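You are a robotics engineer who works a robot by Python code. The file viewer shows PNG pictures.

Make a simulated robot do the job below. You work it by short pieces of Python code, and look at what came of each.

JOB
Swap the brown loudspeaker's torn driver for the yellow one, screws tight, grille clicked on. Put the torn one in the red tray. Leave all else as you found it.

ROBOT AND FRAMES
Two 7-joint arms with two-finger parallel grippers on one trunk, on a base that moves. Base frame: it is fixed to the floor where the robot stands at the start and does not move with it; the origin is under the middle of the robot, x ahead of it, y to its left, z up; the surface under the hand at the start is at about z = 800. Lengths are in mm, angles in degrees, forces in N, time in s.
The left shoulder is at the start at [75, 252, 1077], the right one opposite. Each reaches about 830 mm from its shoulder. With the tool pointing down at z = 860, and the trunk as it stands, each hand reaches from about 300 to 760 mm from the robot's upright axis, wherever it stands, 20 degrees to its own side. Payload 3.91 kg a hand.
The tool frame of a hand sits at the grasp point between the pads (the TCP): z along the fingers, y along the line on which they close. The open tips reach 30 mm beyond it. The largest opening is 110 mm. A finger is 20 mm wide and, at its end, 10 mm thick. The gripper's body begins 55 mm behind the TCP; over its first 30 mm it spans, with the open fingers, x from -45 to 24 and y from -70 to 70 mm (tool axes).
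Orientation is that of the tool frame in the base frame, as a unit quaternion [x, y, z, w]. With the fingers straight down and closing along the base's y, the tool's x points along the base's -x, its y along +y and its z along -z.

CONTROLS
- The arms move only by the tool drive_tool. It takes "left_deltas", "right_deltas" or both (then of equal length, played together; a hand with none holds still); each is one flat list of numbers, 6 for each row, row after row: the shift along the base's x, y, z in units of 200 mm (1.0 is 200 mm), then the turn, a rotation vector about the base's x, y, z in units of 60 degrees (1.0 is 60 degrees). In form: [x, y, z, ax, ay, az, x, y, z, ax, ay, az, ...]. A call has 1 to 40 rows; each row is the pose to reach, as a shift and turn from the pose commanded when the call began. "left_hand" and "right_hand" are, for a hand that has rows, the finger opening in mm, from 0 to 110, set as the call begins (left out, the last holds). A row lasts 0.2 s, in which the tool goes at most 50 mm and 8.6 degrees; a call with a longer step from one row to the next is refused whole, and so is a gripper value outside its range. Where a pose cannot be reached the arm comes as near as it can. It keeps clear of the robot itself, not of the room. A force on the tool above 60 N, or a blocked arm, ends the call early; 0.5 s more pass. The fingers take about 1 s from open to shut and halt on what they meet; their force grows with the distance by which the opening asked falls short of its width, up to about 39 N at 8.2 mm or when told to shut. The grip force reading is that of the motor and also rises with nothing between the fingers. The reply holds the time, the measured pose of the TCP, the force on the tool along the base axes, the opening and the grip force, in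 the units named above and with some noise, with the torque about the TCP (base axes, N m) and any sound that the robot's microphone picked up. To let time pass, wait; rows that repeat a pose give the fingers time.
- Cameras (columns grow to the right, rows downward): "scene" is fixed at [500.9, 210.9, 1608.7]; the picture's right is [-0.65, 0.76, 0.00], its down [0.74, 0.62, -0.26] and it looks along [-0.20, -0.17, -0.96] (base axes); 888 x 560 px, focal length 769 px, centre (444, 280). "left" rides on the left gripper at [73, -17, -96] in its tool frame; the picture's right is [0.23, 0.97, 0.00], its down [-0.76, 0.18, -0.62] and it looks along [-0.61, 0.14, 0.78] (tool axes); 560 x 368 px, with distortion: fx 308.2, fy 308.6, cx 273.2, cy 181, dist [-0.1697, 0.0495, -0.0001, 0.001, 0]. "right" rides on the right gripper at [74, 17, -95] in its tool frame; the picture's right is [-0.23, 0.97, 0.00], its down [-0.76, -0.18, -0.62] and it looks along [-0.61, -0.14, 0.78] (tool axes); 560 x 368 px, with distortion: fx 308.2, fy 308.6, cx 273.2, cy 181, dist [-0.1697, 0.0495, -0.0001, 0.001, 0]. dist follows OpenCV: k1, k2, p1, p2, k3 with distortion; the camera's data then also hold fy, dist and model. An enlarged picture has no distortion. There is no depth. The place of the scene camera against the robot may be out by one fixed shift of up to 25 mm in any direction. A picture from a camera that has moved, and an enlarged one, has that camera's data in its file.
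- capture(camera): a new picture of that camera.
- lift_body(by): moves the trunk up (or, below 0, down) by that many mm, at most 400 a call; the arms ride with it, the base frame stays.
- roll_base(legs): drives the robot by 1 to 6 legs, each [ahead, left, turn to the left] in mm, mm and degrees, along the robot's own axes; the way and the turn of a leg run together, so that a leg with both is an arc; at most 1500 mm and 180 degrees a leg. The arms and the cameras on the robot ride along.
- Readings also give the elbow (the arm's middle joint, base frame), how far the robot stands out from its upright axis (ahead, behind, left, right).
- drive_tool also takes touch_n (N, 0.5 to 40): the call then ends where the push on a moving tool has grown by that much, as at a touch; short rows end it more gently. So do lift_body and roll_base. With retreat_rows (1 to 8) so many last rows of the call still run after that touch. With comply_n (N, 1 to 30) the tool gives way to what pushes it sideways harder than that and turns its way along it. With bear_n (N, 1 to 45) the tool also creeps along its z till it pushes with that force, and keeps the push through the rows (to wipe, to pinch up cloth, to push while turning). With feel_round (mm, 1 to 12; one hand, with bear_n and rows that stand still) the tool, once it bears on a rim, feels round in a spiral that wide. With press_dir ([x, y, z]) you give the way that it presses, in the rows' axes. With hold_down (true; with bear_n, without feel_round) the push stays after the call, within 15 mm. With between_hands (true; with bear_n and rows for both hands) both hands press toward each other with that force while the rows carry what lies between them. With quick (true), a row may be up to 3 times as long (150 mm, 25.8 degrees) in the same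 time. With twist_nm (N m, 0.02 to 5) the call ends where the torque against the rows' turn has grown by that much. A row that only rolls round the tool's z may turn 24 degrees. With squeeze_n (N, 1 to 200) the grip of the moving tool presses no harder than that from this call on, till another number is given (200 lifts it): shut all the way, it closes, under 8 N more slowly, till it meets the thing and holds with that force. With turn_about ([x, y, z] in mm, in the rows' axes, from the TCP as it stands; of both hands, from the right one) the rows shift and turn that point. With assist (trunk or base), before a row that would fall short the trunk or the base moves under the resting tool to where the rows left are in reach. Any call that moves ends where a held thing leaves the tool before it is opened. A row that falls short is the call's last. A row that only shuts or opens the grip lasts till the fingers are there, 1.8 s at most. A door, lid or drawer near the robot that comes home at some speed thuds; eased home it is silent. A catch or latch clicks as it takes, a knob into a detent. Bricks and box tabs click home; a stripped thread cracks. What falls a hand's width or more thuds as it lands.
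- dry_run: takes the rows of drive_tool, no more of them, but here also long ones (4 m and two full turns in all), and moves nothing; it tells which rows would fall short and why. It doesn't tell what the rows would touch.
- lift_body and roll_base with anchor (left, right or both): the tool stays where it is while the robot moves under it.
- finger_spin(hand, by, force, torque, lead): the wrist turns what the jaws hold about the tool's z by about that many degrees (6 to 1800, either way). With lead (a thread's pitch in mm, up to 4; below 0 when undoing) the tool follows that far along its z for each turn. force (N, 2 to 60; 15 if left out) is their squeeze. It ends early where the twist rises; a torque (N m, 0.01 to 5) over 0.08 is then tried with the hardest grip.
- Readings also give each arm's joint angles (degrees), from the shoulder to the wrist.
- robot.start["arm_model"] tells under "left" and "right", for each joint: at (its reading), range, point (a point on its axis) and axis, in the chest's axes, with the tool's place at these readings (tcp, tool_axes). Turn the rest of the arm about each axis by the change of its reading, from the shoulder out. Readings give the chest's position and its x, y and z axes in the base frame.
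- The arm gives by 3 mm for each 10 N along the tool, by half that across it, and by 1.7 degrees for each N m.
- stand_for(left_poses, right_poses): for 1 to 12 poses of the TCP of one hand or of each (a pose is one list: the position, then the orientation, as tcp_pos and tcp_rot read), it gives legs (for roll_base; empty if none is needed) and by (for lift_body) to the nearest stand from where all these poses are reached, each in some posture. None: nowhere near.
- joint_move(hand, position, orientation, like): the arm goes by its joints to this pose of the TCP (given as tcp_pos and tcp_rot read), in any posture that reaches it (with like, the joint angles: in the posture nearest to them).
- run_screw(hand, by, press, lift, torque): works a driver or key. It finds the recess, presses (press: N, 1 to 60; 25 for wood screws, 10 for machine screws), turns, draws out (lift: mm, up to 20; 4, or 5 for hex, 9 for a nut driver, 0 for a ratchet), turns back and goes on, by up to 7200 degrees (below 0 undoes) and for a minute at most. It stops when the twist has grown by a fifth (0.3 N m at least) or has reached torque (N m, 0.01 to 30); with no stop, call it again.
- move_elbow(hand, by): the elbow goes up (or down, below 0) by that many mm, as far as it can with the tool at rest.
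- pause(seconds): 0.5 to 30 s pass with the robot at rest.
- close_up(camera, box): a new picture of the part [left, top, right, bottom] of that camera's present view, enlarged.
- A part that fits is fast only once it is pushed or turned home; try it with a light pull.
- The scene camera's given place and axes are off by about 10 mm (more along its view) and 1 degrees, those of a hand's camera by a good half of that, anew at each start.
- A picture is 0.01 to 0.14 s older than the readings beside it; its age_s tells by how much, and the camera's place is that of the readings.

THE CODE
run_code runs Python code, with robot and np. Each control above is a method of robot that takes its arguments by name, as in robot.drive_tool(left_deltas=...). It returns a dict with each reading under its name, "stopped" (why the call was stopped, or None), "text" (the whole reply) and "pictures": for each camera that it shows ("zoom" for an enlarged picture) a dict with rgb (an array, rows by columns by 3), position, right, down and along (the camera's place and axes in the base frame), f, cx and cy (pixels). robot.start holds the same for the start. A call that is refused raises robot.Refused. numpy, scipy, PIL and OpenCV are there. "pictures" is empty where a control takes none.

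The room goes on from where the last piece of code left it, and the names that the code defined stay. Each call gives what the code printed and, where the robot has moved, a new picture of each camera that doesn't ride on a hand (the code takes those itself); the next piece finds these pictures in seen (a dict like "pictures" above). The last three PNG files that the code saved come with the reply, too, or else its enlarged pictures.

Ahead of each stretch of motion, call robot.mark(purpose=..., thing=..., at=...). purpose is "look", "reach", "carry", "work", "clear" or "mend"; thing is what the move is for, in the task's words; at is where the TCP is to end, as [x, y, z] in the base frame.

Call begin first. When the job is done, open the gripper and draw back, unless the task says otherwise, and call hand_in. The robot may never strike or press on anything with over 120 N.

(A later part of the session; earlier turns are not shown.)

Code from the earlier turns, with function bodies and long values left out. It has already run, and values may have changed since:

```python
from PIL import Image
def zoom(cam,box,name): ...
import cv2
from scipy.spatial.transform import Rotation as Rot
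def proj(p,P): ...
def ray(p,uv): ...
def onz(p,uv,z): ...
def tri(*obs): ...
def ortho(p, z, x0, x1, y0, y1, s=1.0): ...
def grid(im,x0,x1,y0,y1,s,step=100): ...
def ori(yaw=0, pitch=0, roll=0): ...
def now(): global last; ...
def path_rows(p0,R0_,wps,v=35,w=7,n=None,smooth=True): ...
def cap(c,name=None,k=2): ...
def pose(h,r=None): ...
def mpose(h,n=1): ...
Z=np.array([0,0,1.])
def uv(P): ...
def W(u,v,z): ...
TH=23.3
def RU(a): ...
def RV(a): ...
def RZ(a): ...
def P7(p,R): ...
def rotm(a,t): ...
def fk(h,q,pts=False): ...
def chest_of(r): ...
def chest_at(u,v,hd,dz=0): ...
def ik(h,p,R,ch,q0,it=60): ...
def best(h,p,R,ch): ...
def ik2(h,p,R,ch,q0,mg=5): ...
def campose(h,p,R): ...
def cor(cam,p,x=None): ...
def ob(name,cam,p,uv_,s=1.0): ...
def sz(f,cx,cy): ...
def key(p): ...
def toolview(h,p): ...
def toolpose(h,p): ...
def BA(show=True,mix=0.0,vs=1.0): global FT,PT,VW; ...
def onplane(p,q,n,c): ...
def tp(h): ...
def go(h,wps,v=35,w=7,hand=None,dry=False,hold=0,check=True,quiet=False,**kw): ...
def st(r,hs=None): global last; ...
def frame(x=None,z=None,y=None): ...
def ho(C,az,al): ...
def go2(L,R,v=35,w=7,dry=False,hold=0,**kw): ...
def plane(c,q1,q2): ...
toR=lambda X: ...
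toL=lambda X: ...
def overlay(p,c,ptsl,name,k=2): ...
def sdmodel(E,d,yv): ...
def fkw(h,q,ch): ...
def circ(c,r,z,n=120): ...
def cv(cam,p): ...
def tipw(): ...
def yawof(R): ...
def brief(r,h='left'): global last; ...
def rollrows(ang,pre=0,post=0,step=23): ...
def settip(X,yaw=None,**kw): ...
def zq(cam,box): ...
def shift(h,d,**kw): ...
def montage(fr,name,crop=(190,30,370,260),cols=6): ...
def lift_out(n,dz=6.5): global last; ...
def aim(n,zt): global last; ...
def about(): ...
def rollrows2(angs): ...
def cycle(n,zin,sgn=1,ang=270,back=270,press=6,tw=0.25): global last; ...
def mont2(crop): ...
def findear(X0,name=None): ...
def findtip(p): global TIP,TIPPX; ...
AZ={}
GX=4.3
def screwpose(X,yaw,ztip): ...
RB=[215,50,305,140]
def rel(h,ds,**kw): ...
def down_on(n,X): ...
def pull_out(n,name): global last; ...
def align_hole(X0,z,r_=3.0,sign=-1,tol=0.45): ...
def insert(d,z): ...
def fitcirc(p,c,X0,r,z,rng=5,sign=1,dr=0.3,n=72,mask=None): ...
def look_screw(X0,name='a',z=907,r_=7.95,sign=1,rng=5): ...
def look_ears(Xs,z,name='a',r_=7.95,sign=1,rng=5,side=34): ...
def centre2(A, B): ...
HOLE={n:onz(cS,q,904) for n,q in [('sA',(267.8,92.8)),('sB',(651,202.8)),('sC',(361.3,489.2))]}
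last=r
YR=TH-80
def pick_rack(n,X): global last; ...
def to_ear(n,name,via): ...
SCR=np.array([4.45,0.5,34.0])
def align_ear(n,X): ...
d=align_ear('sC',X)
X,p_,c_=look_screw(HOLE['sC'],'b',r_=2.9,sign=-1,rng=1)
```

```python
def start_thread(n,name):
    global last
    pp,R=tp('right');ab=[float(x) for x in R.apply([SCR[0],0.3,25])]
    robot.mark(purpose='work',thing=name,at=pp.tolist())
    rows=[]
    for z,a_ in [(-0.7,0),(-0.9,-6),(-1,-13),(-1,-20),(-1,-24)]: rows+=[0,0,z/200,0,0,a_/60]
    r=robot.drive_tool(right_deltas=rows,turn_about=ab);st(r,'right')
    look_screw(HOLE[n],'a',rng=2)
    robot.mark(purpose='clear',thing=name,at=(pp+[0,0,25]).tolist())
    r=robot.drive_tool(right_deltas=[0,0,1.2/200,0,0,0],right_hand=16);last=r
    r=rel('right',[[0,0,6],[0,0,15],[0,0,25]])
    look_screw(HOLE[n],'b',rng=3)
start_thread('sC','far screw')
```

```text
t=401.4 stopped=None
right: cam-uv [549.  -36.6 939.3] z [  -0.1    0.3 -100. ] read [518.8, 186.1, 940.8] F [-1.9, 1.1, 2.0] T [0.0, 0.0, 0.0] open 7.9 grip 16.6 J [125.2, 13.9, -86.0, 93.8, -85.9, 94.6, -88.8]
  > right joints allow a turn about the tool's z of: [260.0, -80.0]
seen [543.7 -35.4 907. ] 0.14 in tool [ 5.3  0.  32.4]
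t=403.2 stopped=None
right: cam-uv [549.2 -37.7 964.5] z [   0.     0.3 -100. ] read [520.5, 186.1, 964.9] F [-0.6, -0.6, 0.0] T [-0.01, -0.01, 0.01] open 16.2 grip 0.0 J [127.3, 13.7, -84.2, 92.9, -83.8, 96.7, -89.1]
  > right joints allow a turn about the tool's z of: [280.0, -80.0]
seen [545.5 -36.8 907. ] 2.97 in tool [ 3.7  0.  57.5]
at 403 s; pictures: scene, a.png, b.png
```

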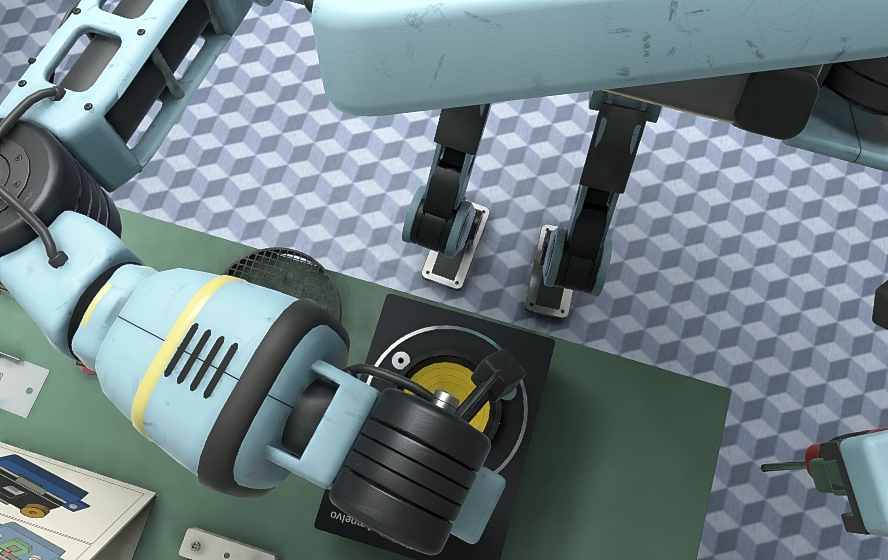

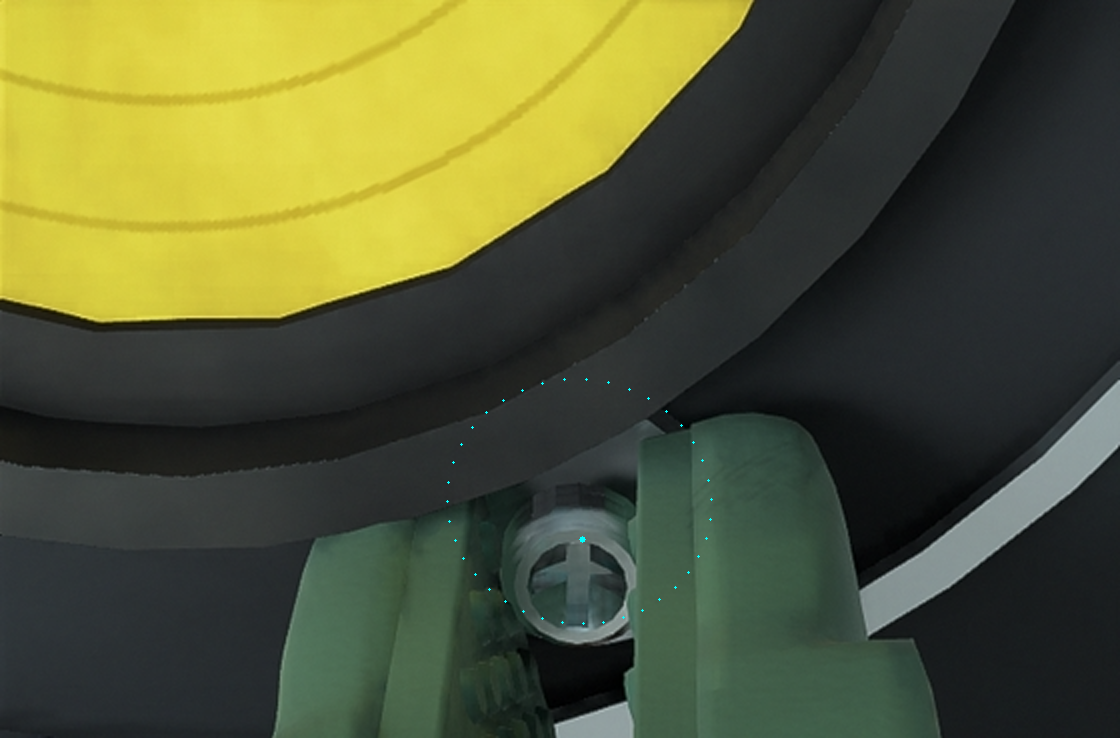

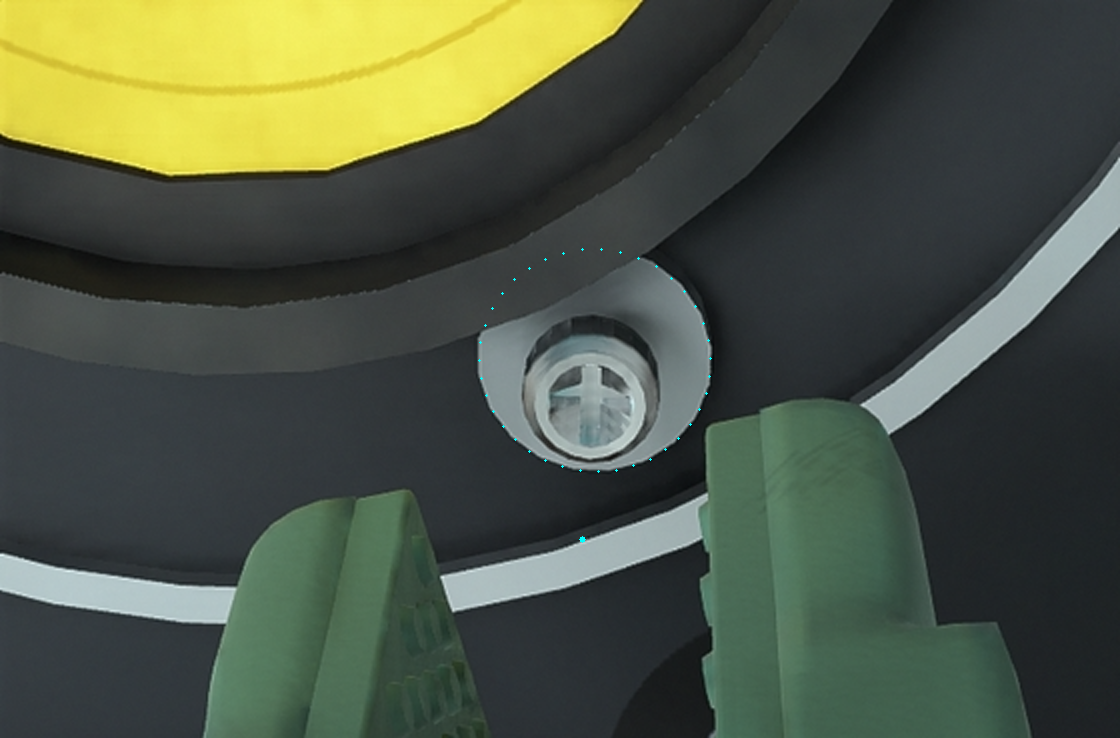

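```python
YR=TH-100
ps=screwpose(PT['hole1'],YR,829)
robot.mark(purpose='reach',thing='near right screw',at=(ps[0]-[0,0,13]).tolist())
r=go('right',[(W(630,-160,968),ori(YR+30)),(W(668,-220,920),ori(YR+5)),(ps[0]+[0,0,20],ps[1]),ps],w=8)
SN=[zq('scene',b) for b in ([381,342,421,378],[487,373,527,409],[407,452,447,488])]
Image.fromarray(np.hstack([(255*(p['rgb'][110:450,274:614]/255.)**0.6).astype('u1') for p in SN])).save('c.png')
X,p_,c_=look_screw(PT['hole1'],'a',z=822.6,r_=3.6,sign=-1,rng=4)
```

```text
t=406.3 stopped=None
right: cam-uv [ 676.1 -230.3  858.3] z [  -1.     0.2 -100. ] read [712.6, 57.9, 857.9] F [-0.3, -1.0, 0.5] T [0.01, 0.0, -0.03] open 16.2 grip 0.1 J [118.5, 30.8, -90.9, 75.6, -91.3, 87.6, -35.0]
  > right joints allow a turn about the tool's z of: [200.0, -130.0]
seen [ 674.6 -227.1  822.6] 1.69 in tool [ 3.  -1.7 35.7]
at 406 s; pictures: scene, c.png, a.png
```

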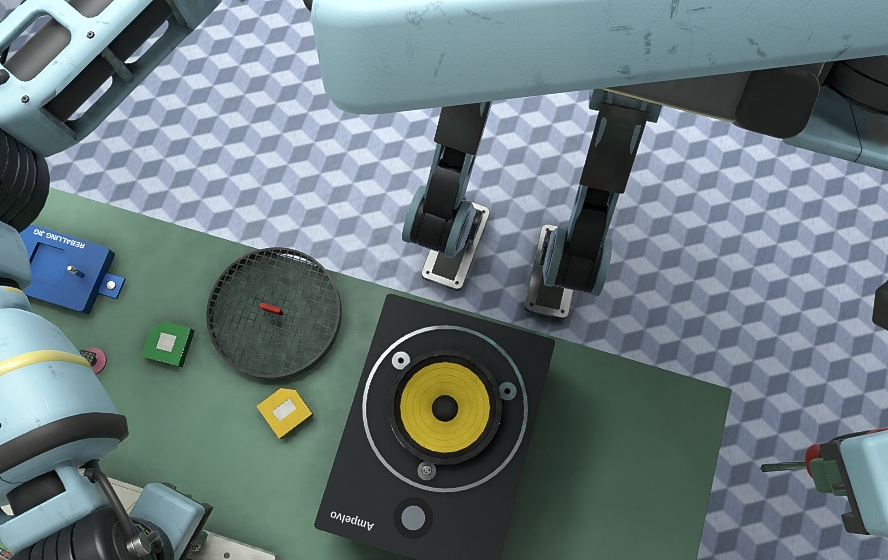

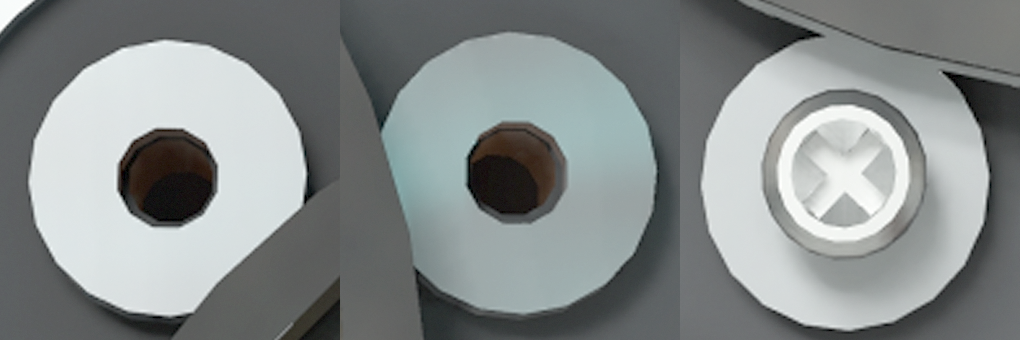

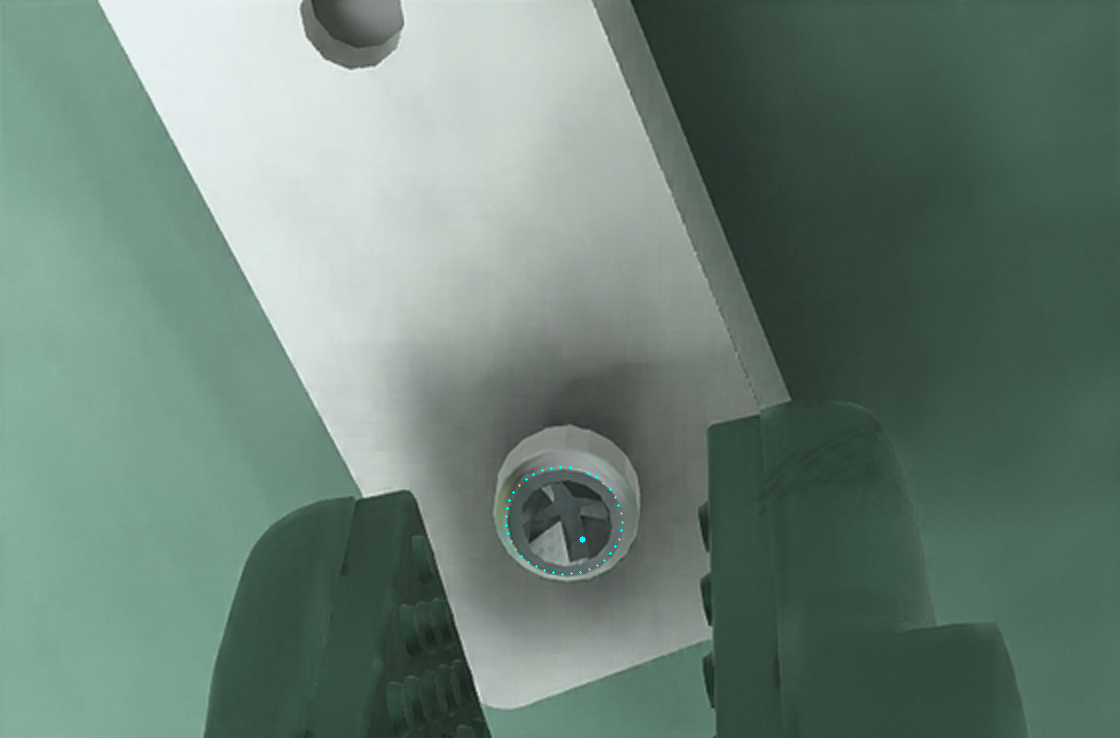

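```python
def pick_rack(X,p0,c0):
    global last
    q0=proj(c0,X)[0];z0=proj(c0,X)[1]
    pp,R=tp('right');d=X-(pp+R.apply([4.9,0.2,23.5]));dz=d[2];d[2]=0
    r=rel('right',[d+[0,0,dz*f] for f in (.25,.55,.8,1)],touch_n=2.5)
    for k in range(2):
        p=zq('right',RB);c=cor('right',p);s=z0/proj(c,X)[1]
        M=np.array([[s,0,36-s*q0[0]],[0,s,36-s*q0[1]]]);T=cv2.warpAffine(p0['rgb'],M,(73,73))
        m=cv2.matchTemplate(p['rgb'],T,cv2.TM_CCOEFF_NORMED);_,mx,_,loc=cv2.minMaxLoc(m);q=np.array(loc)+36
        t=onplane(cor('right',toolview('right',p)),q,Z,23.3);print('   head in tool',t.round(1),round(mx,2))
        if abs(t[1]-0.2)<1.0 and abs(t[0]-4.9)<0.9: break
        pp,R=tp('right');rel('right',[0.9*R.apply([t[0]-4.9,t[1]-0.2,0])])
    Image.fromarray(p['rgb']).resize((1120,738)).save('a.png')
    r=robot.drive_tool(right_deltas=[0]*6,right_hand=0,squeeze_n=15);st(r,'right')
    assert 6<r['right_opening']<11
pick_rack(X,p_,c_)
X,p_,c_=to_ear('sA','near right screw',[(W(655,-220,925),ori(YR)),(W(560,-170,972),ori(YR-3))])
```

```text
t=407.5 stopped=None
right: cam-uv [ 673.  -232.7  846.1] z [  -0.9    0.2 -100. ] read [711.5, 55.0, 845.6] F [0.7, 0.0, 0.6] T [-0.01, 0.02, 0.02] open 16.2 grip 0.1 J [117.5, 31.1, -91.2, 76.3, -92.0, 86.5, -34.7]
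  > right joints allow a turn about the tool's z of: [200.0, -130.0]
   head in tool [ 4.8  0.7 23.3] 0.65
t=408.7 stopped=None
right: cam-uv [ 671.5 -231.5  846.4] z [  -0.7    0.1 -100. ] read [709.8, 53.4, 847.8] F [-0.6, -0.7, -0.7] T [0.03, 0.0, 0.01] open 8.0 grip 24.4 J [117.5, 31.3, -91.2, 76.6, -92.0, 86.5, -34.6]
  > right joints allow a turn about the tool's z of: [200.0, -130.0]
t=410.2 stopped=None
right: cam-uv [ 672.4 -232.4  867.4] z [  -0.8    0.1 -100. ] read [710.0, 55.7, 869.5] F [0.9, 0.7, 0.5] T [0.0, -0.04, -0.01] open 8.0 grip 24.3 J [119.3, 31.5, -90.3, 76.9, -91.0, 88.7, -34.5]
  > right joints allow a turn about the tool's z of: [200.0, -130.0]
t=412.9 stopped=None
right: cam-uv [461.5 -88.1 952.8] z [   0.2   -0.4 -100. ] read [456.8, 103.0, 953.5] F [-0.6, 0.5, 0.1] T [0.02, 0.02, 0.01] open 8.0 grip 25.3 J [129.8, 25.0, -86.7, 118.0, -79.9, 92.6, 20.9]
  > right joints allow a turn about the tool's z of: [170.0, -190.0]
seen [462.1 -84.5 907. ] 3.08 in tool [ 3.8 -0.6 45.8]
at 413 s; pictures: scene, a.png, b.png
```

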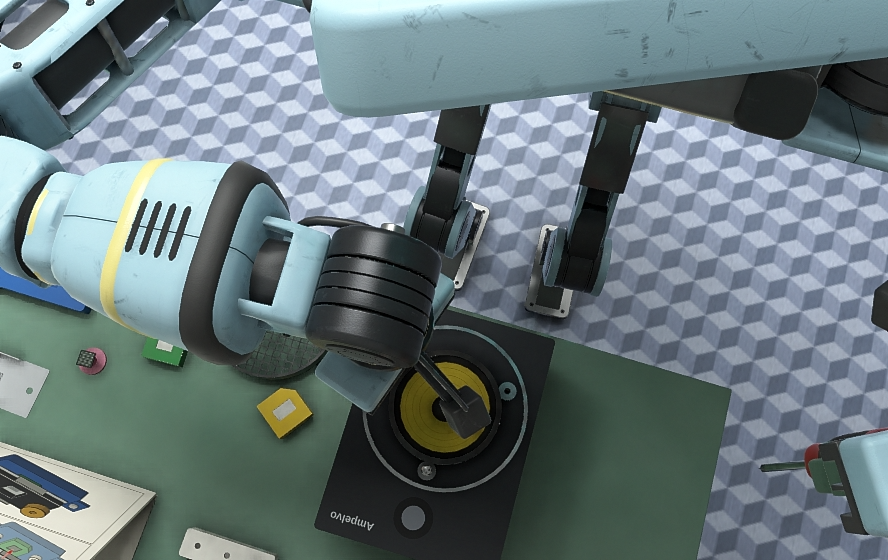

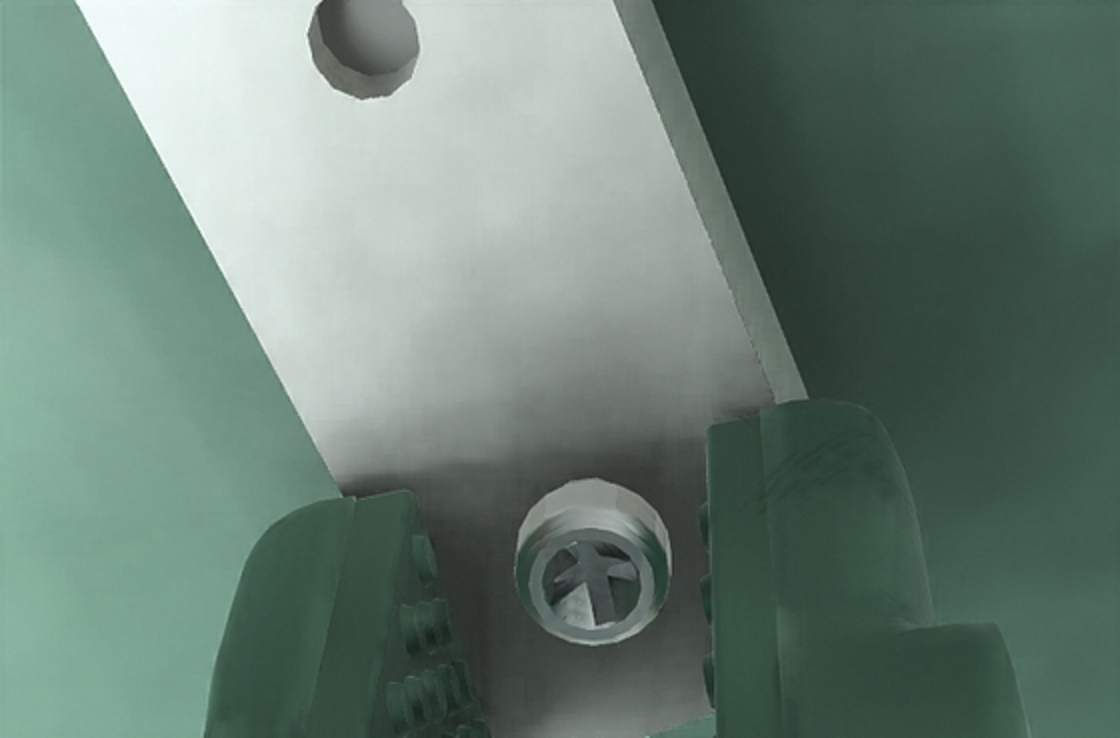

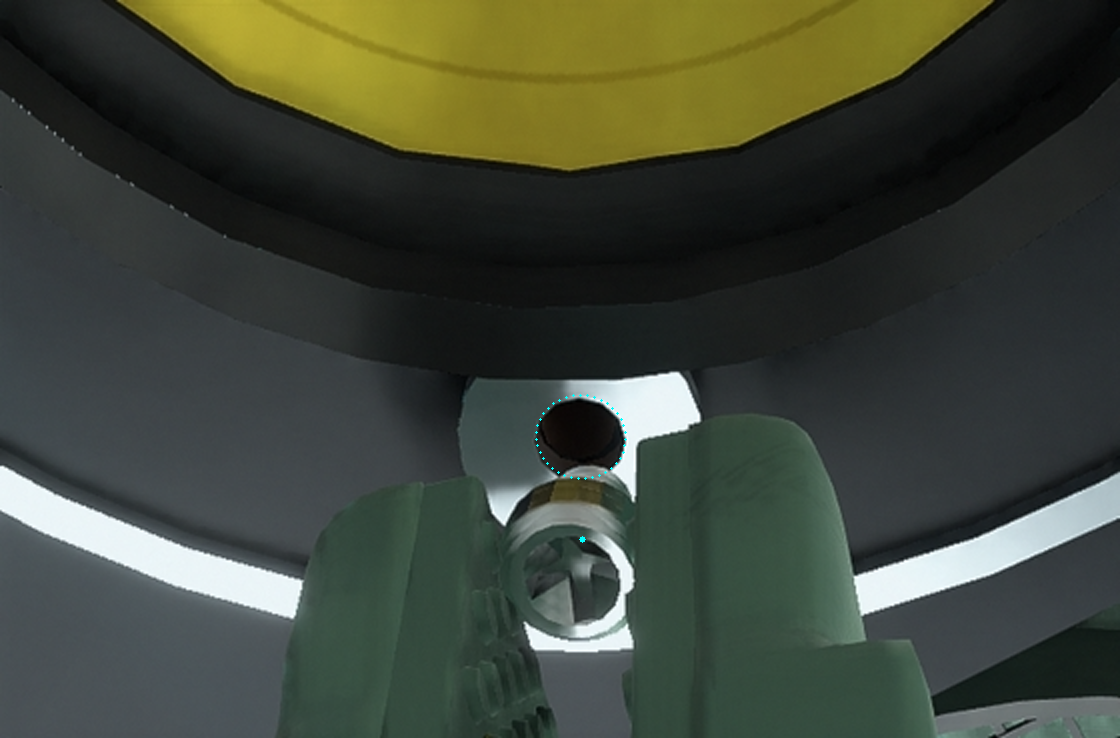

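```python
SCR=np.array([4.85,1.1,34.0])
pp,R=tp('right');Rn=ori(yawof(R))*Rot.from_euler('x',5.2,degrees=True)
tg=X+[0,0,2.5]-Rn.apply(SCR)
r=robot.drive_tool(right_deltas=path_rows(pp,R,[(tg,Rn)],n=3),touch_n=2);st(r,'right')
def hole_off(n,ht,name='a'):
    pp,R=tp('right');T=pp+R.apply(SCR)
    X,p_,c_=look_screw(T,name,z=T[2]-ht,r_=2.9,sign=-1,rng=3);d=X-T;print('   off',uv(d),'read height',round(T[2]-907,1));return d
d=hole_off('sA',2.3)
```

```text
t=414.2 stopped=stopped in row 3 (right hand): the force on the tool changed by as much as was asked; the commanded pose now lies on the row's line, as far along as the tool got
right: cam-uv [461.2 -89.4 945.6] z [ -6.7   2.3 -99.7] read [459.1, 101.4, 948.0] F [0.4, -0.1, 0.1] T [0.01, 0.01, 0.01] open 8.0 grip 24.3 J [127.7, 25.9, -86.3, 116.4, -78.1, 91.9, 18.6]
  > right joints allow a turn about the tool's z of: [170.0, -190.0]
seen [462.  -85.  909.3] 0.89 in tool [ 4.4  2.  36.2]
   off [ 0.6 -0.6 -2.3] read height 4.6
at 414 s; pictures: scene, a.png
```

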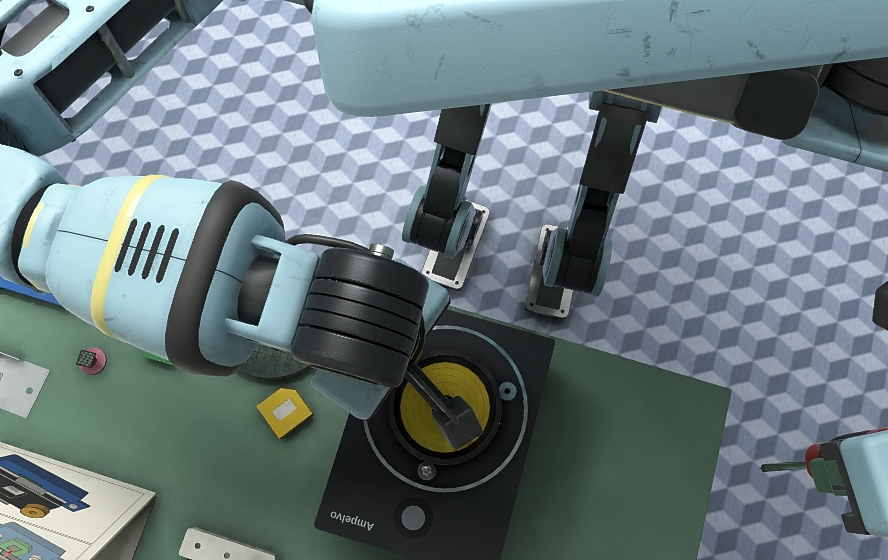

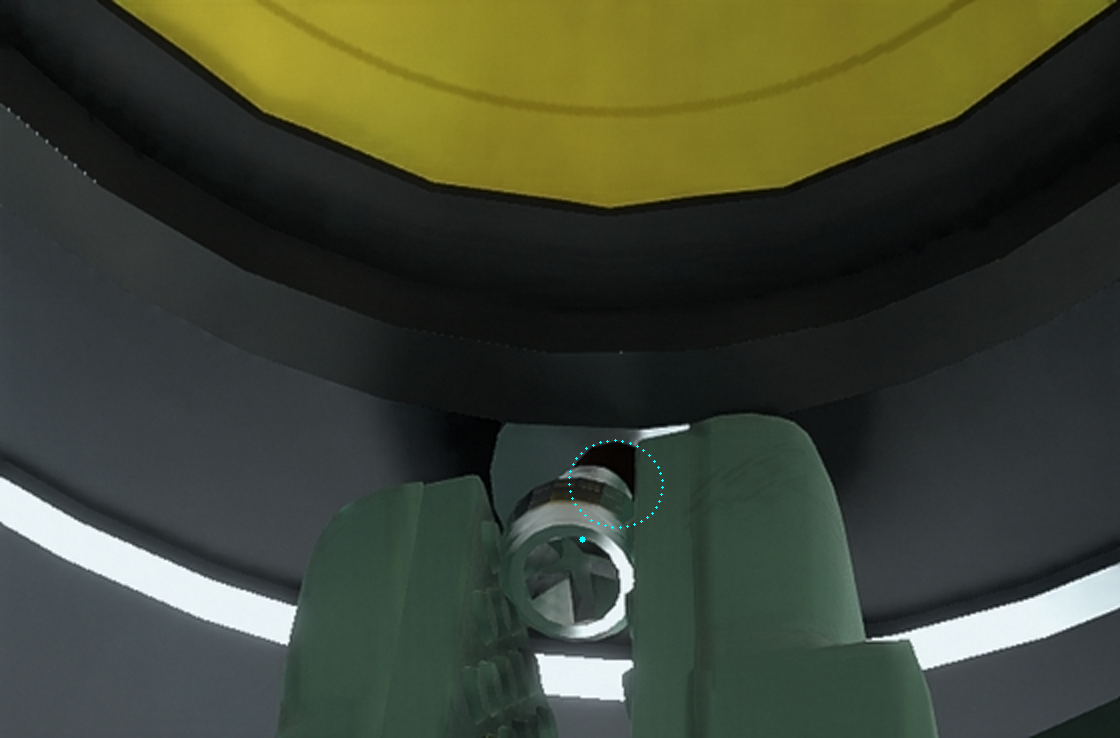

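```python
d=hole_off('sA',4.7)
pp,R=tp('right');tg=pp+R.apply(SCR)+d+[0,0,1.5]-Rn.apply(SCR)
r=robot.drive_tool(right_deltas=path_rows(pp,R,[(tg,Rn)],n=2));st(r,'right')
d=hole_off('sA',1.5,'b')
```

```text
seen [461.2 -85.8 906.9] 0.91 in tool [ 3.4  1.7 38.7]
   off [-0.2 -1.5 -4.7] read height 4.6
t=414.8 stopped=None
right: cam-uv [462.5 -89.2 946. ] z [ -8.3   2.8 -99.6] read [458.8, 101.6, 946.9] F [-1.5, 0.7, 7.3] T [0.1, 0.01, 0.02] open 8.0 grip 23.9 J [127.3, 26.2, -86.0, 115.8, -77.4, 91.8, 17.7]
  > right joints allow a turn about the tool's z of: [170.0, -190.0]
seen [462.9 -83.7 910.6] 1.08 in tool [ 5.2  1.9 35.4]
   off [ 0.7  0.2 -1.5] read height 5.1
at 415 s; pictures: scene, a.png, b.png
```

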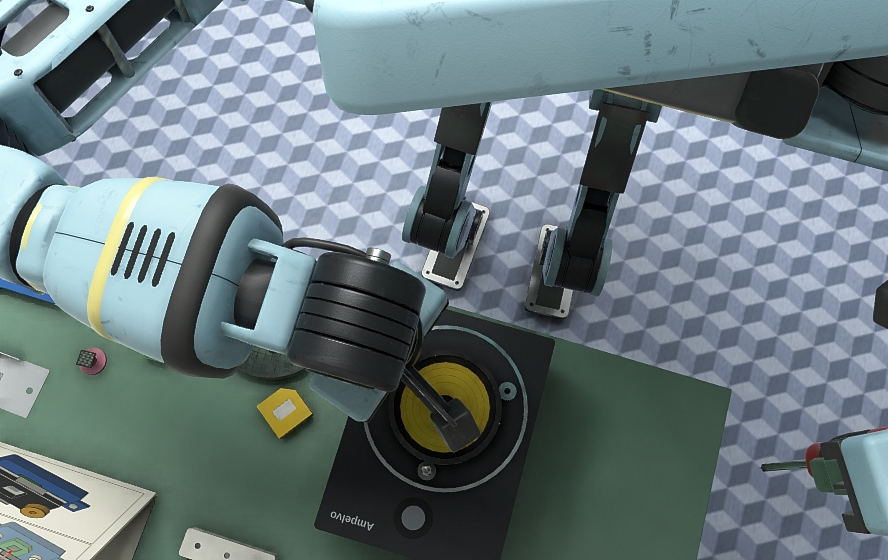

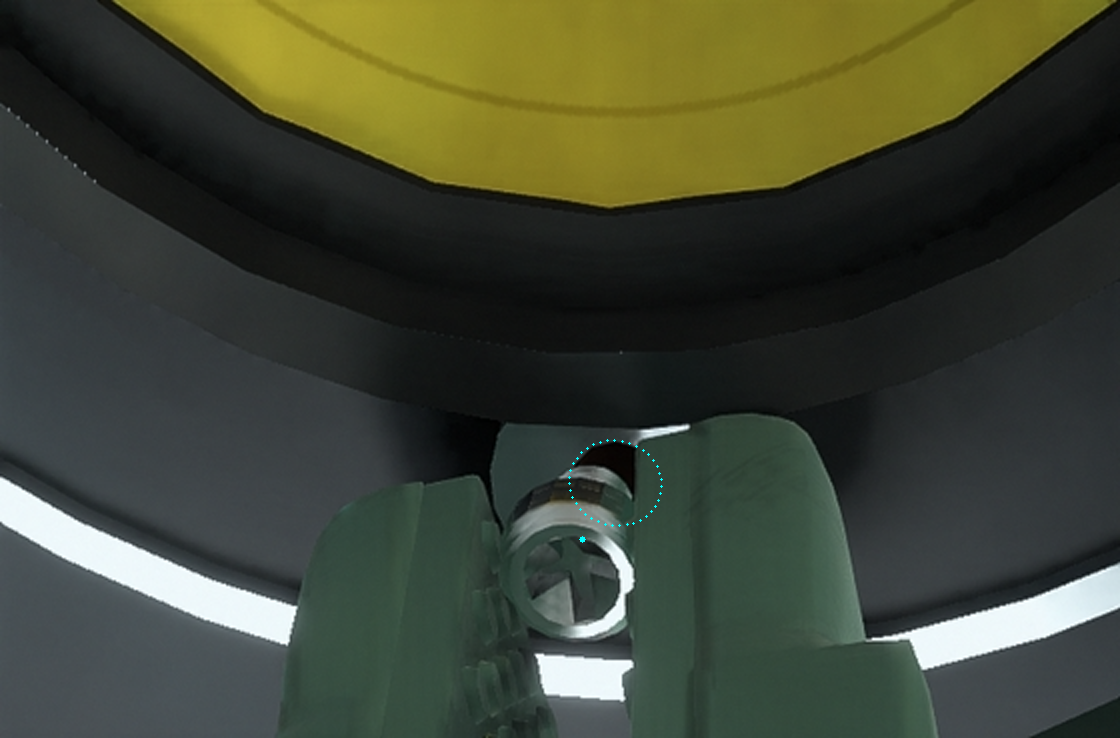

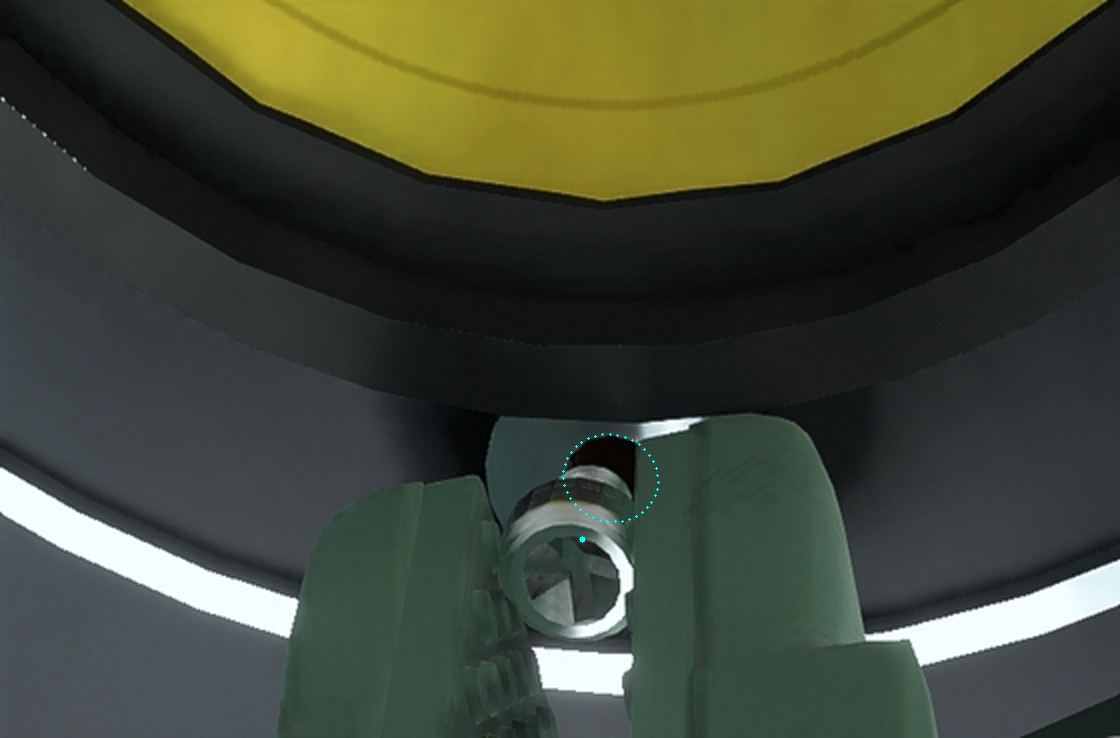

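```python
import inspect
print(RB, AZ, HOLE, SCR, GX)
cap('right','a')
zoom('right',RB,'b')
c=cor('scene',robot.capture(camera='scene')['pictures']['scene'])
q=proj(c,HOLE['sA'])[0];print(q)
zoom('scene',[int(q[0]-60),int(q[1]-50),int(q[0]+60),int(q[1]+50)],'c')
pp,R=tp('right');print(uv(pp),yawof(R),uv(R.apply([0,0,100])))
```

```text
[215, 50, 305, 140] {'sA': np.float64(-96.04352007185085), 'sB': np.float64(143.96617904140282), 'sC': np.float64(24.071419990796716)} {'sA': array([456.67789846, 104.31786036, 904.        ]), 'sB': array([416.58070476, 194.58563263, 904.        ]), 'sC': array([514.79564611, 184.26280025, 904.        ])} [ 4.85  1.1  34.  ] 4.3
b (369, 560, 3) {'position': array([ 477.3,  176.5, 1039.7]), 'right': array([ 0.9884, -0.1248, -0.0862]), 'down': array([-0.0421, -0.7718,  0.6346]), 'along': array([-0.1457, -0.6236, -0.7681]), 'f': 1199.6, 'cx': 333.9, 'cy': 528.9, 'age_s': 0.095}
[401.23215418 360.66608851]
c (560, 888, 3) {'position': array([ 500.9,  210.9, 1608.7]), 'right': array([-0.6464,  0.763 ,  0.    ]), 'down': array([ 0.7359,  0.6234, -0.2642]), 'along': array([-0.2016, -0.1708, -0.9645]), 'f': 4308.0, 'cx': 684.8, 'cy': -168.0, 'age_s': 0.108}
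[462.5 -89.2 946. ] -84.02401988883312 [ -8.3   2.8 -99.6]
at 415 s; pictures: a.png, b.png, c.png
```

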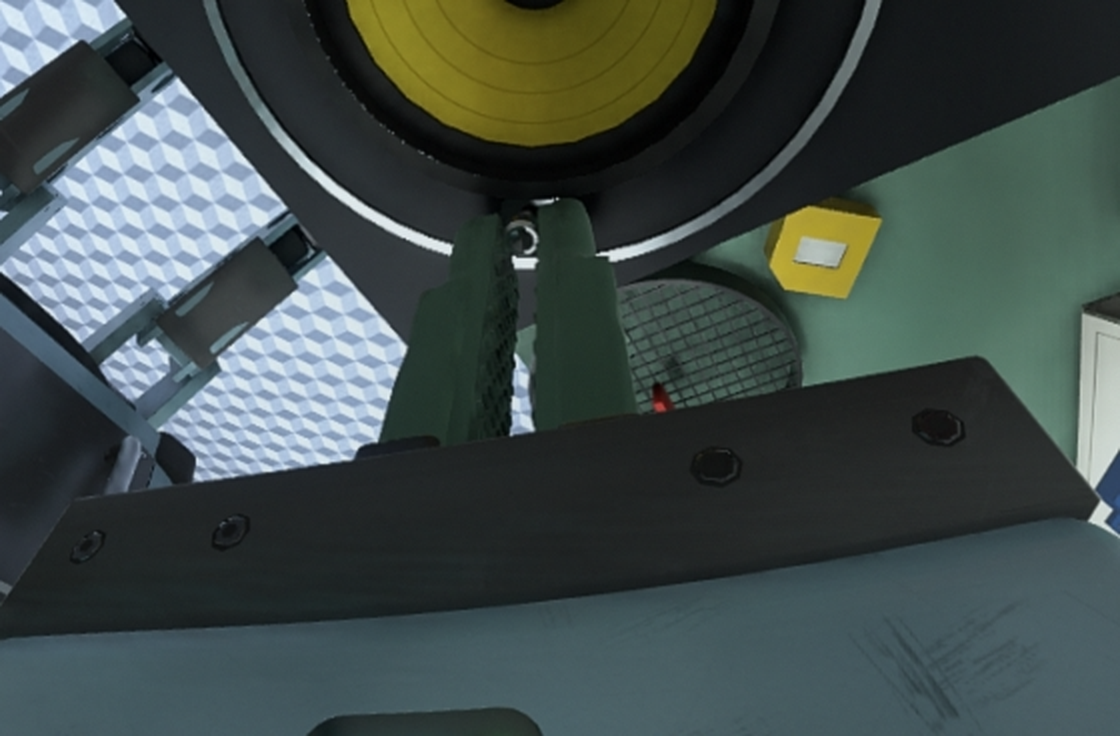

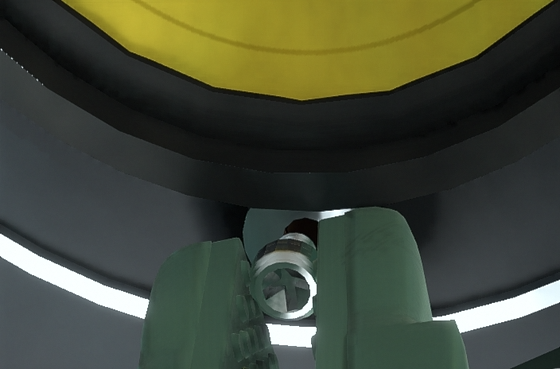

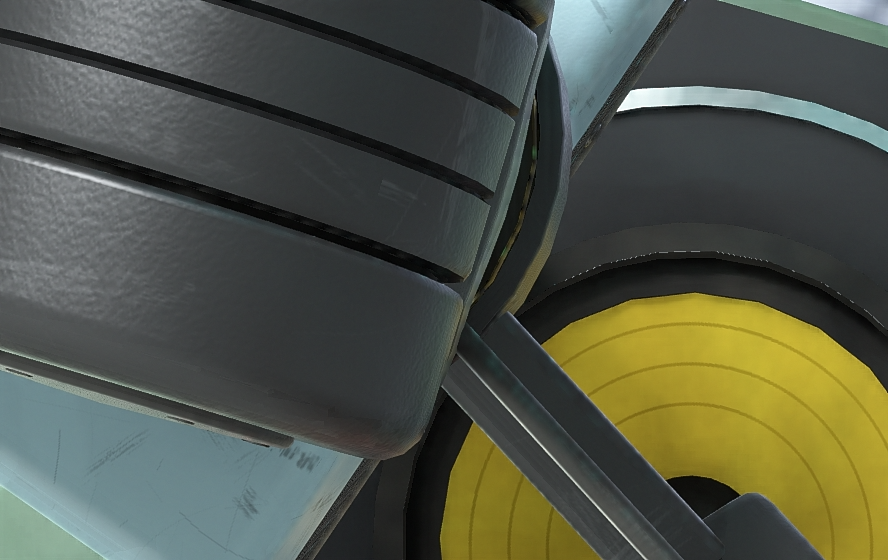

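```python
pp,R=tp('right');ab=[float(x) for x in R.apply(SCR)]
out=np.array([np.cos(np.radians(AZ['sA'])),np.sin(np.radians(AZ['sA'])),0])
robot.mark(purpose='mend',thing='second screw',at=(pp+[0,0,1]+0.6*out).tolist())
rows=[]
for z,a_,o in [(2,0,0),(3.2,-2,0.2),(3.2,-6,0.5),(3.0,-9,0.7)]: rows+=[o*out[0]/200,o*out[1]/200,z/200,0,0,a_/60]
r=robot.drive_tool(right_deltas=[float(x) for x in rows],turn_about=ab);st(r,'right')
d=hole_off('sA',5,'a')
p=zq('right',RB);Image.fromarray(p['rgb']).resize((1120,738),Image.LANCZOS).save('b.png')
```

```text
t=415.9 stopped=None
right: cam-uv [461.2 -91.7 946.2] z [ -8.1   4.2 -99.6] read [460.0, 98.7, 947.6] F [0.4, 0.7, 0.0] T [-0.01, -0.02, -0.02] open 8.0 grip 24.6 J [127.5, 27.0, -86.2, 116.6, -77.3, 91.0, 26.6]
  > right joints allow a turn about the tool's z of: [150.0, -200.0]
seen [461.1 -84.8 907.2] 2.07 in tool [ 6.   0.4 39.1]
   off [-0.5  1.5 -5. ] read height 5.2
at 416 s; pictures: scene, a.png, b.png
```

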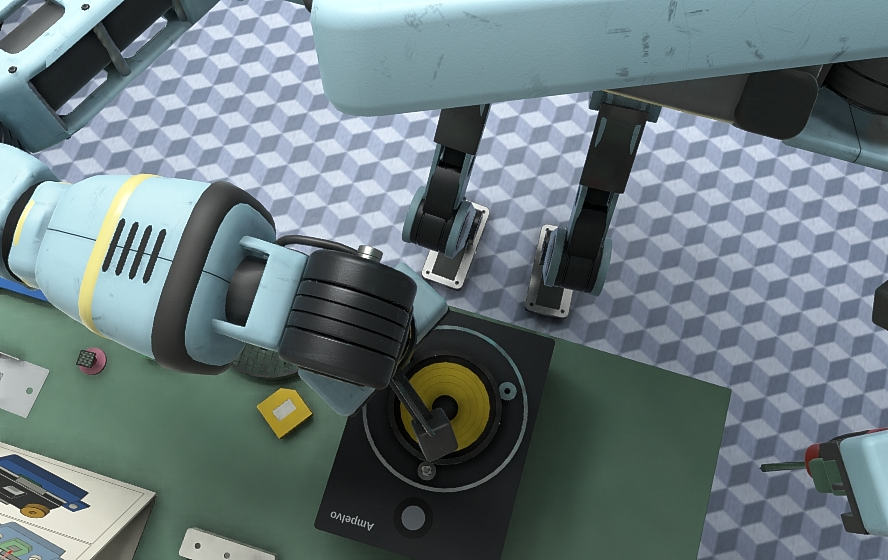

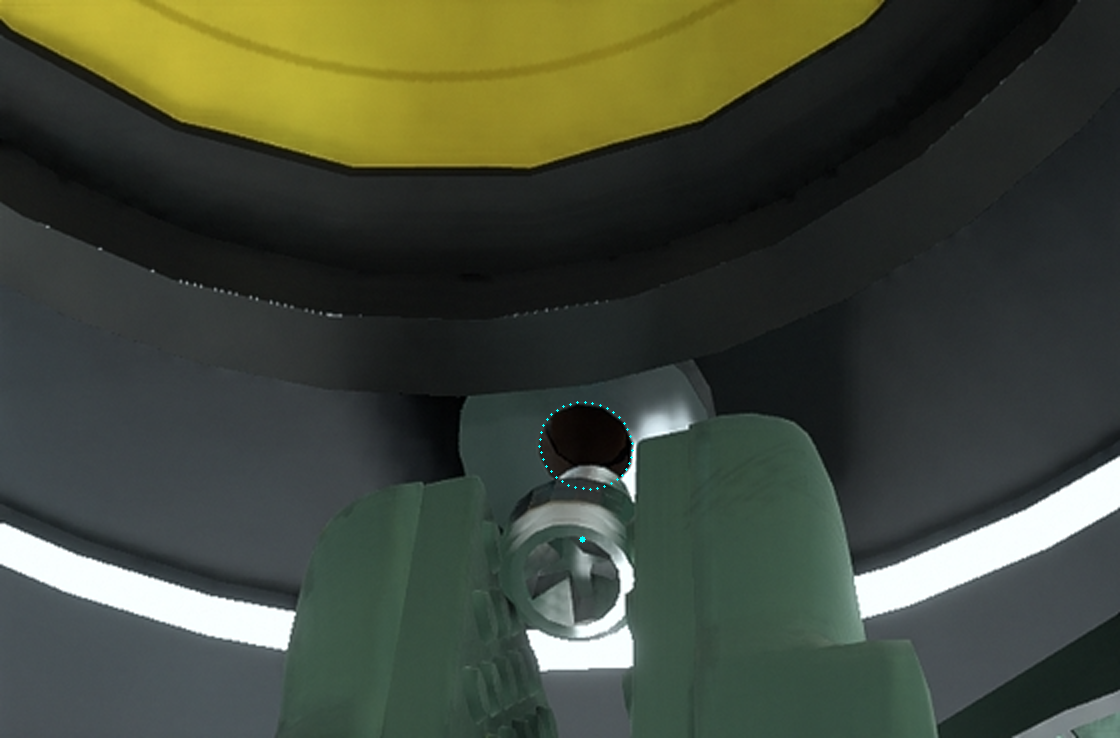

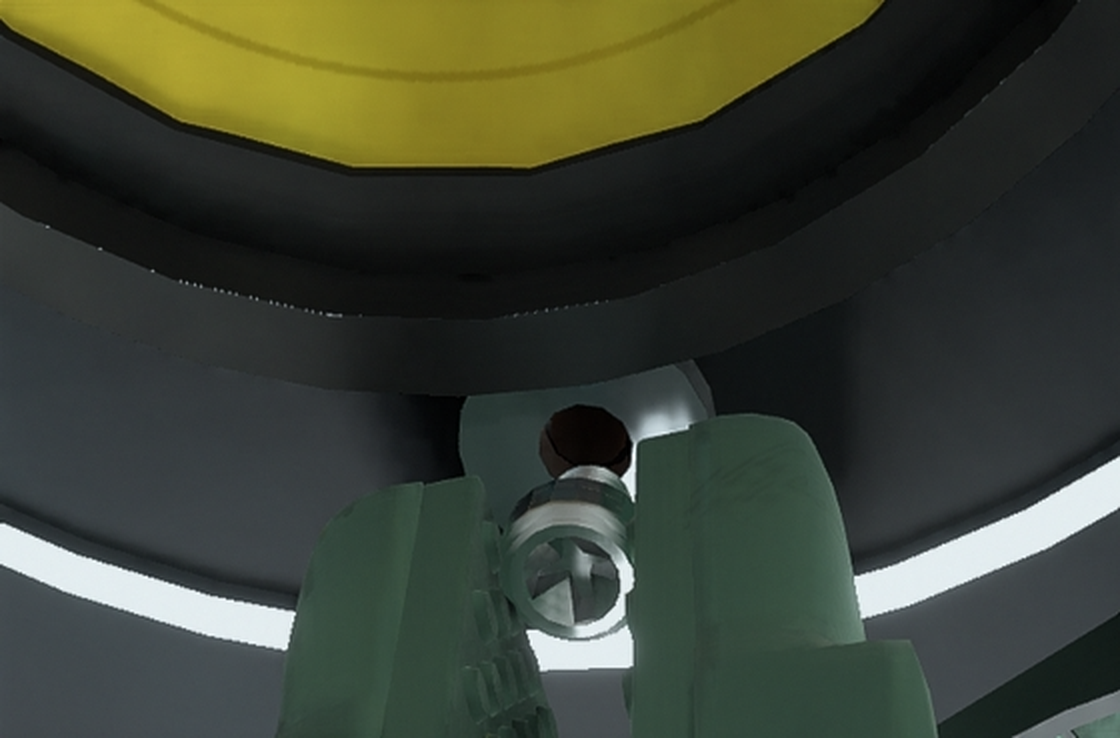

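```python
pp,R=tp('right')
robot.mark(purpose='carry',thing='second screw',at=(pp+np.r_[0.6*d[:2],-7]).tolist())
h=insert(d,907)
p=zq('right',RB);Image.fromarray(p['rgb']).resize((1120,738),Image.LANCZOS).save('b.png')
look_screw(HOLE['sA'],'a',rng=3)
```

```text
t=418.0 stopped=stopped in row 8 (right hand): the force on the tool changed by as much as was asked; the commanded pose now lies on the row's line, as far along as the tool got
right: cam-uv [460. -91. 939.] z [ -8.    4.2 -99.6] read [459.1, 99.2, 940.0] F [0.3, 1.2, 1.1] T [0.01, -0.03, 0.02] open 8.0 grip 24.6 J [126.9, 26.9, -86.7, 116.9, -78.3, 90.5, 26.8]
  > right joints allow a turn about the tool's z of: [150.0, -200.0]
fingertips above surface 2.0
seen [461.2 -84.4 907. ] 0.23 in tool [ 6.3  1.1 32. ]
at 418 s; pictures: scene, b.png, a.png
```

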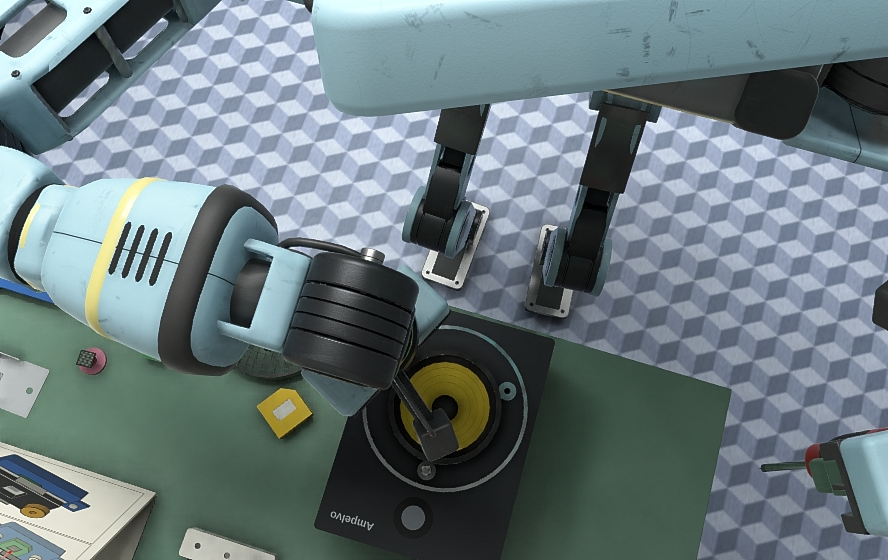

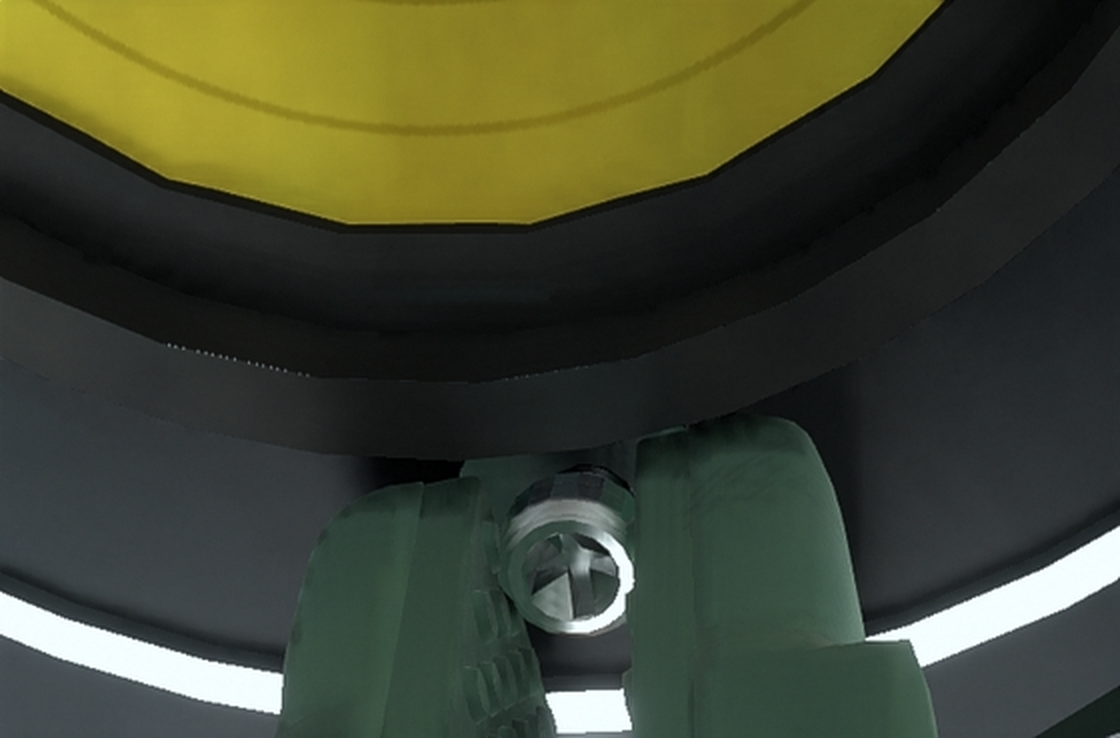

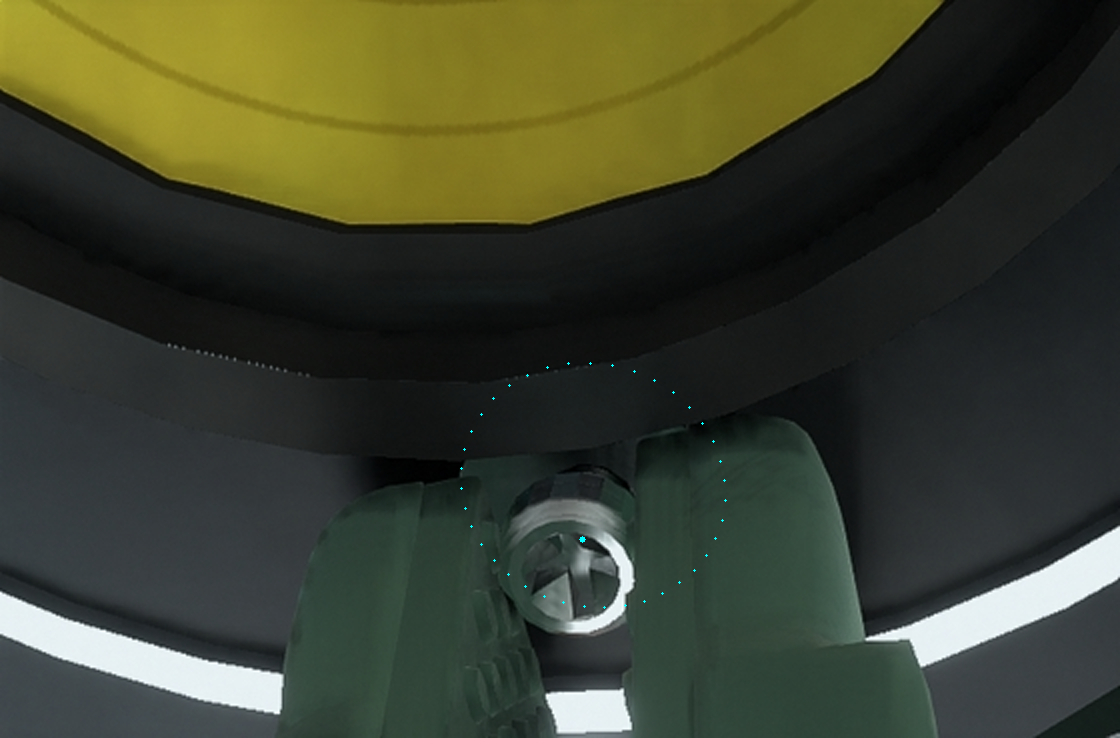

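```python
def start_thread2(n,name,ang=-24,dn=1.0):
    global last
    pp,R=tp('right');ab=[float(x) for x in R.apply([SCR[0],SCR[1],33])]
    robot.mark(purpose='work',thing=name,at=pp.tolist())
    rows=[]
    for z,a_ in [(-0.7,0),(-0.9,.25),(-1,.55),(-1,.85),(-1,1)]: rows+=[0,0,z*dn/200,0,0,a_*ang/60]
    r=robot.drive_tool(right_deltas=rows,turn_about=ab);st(r,'right')
    p=zq('right',RB);Image.fromarray(p['rgb']).resize((1120,738),Image.LANCZOS).save('a.png')
start_thread2('sA','second screw',-13,1.3)
```

```text
t=419.4 stopped=None
right: cam-uv [459.8 -90.5 940. ] z [ -7.1   5.3 -99.6] read [457.8, 100.1, 939.7] F [2.0, -3.1, 4.0] T [-0.06, -0.06, 0.01] open 8.0 grip 24.6 J [127.3, 27.3, -87.1, 117.6, -78.7, 89.4, 40.4]
  > right joints allow a turn about the tool's z of: [150.0, -210.0]
at 419 s; pictures: scene, a.png
```

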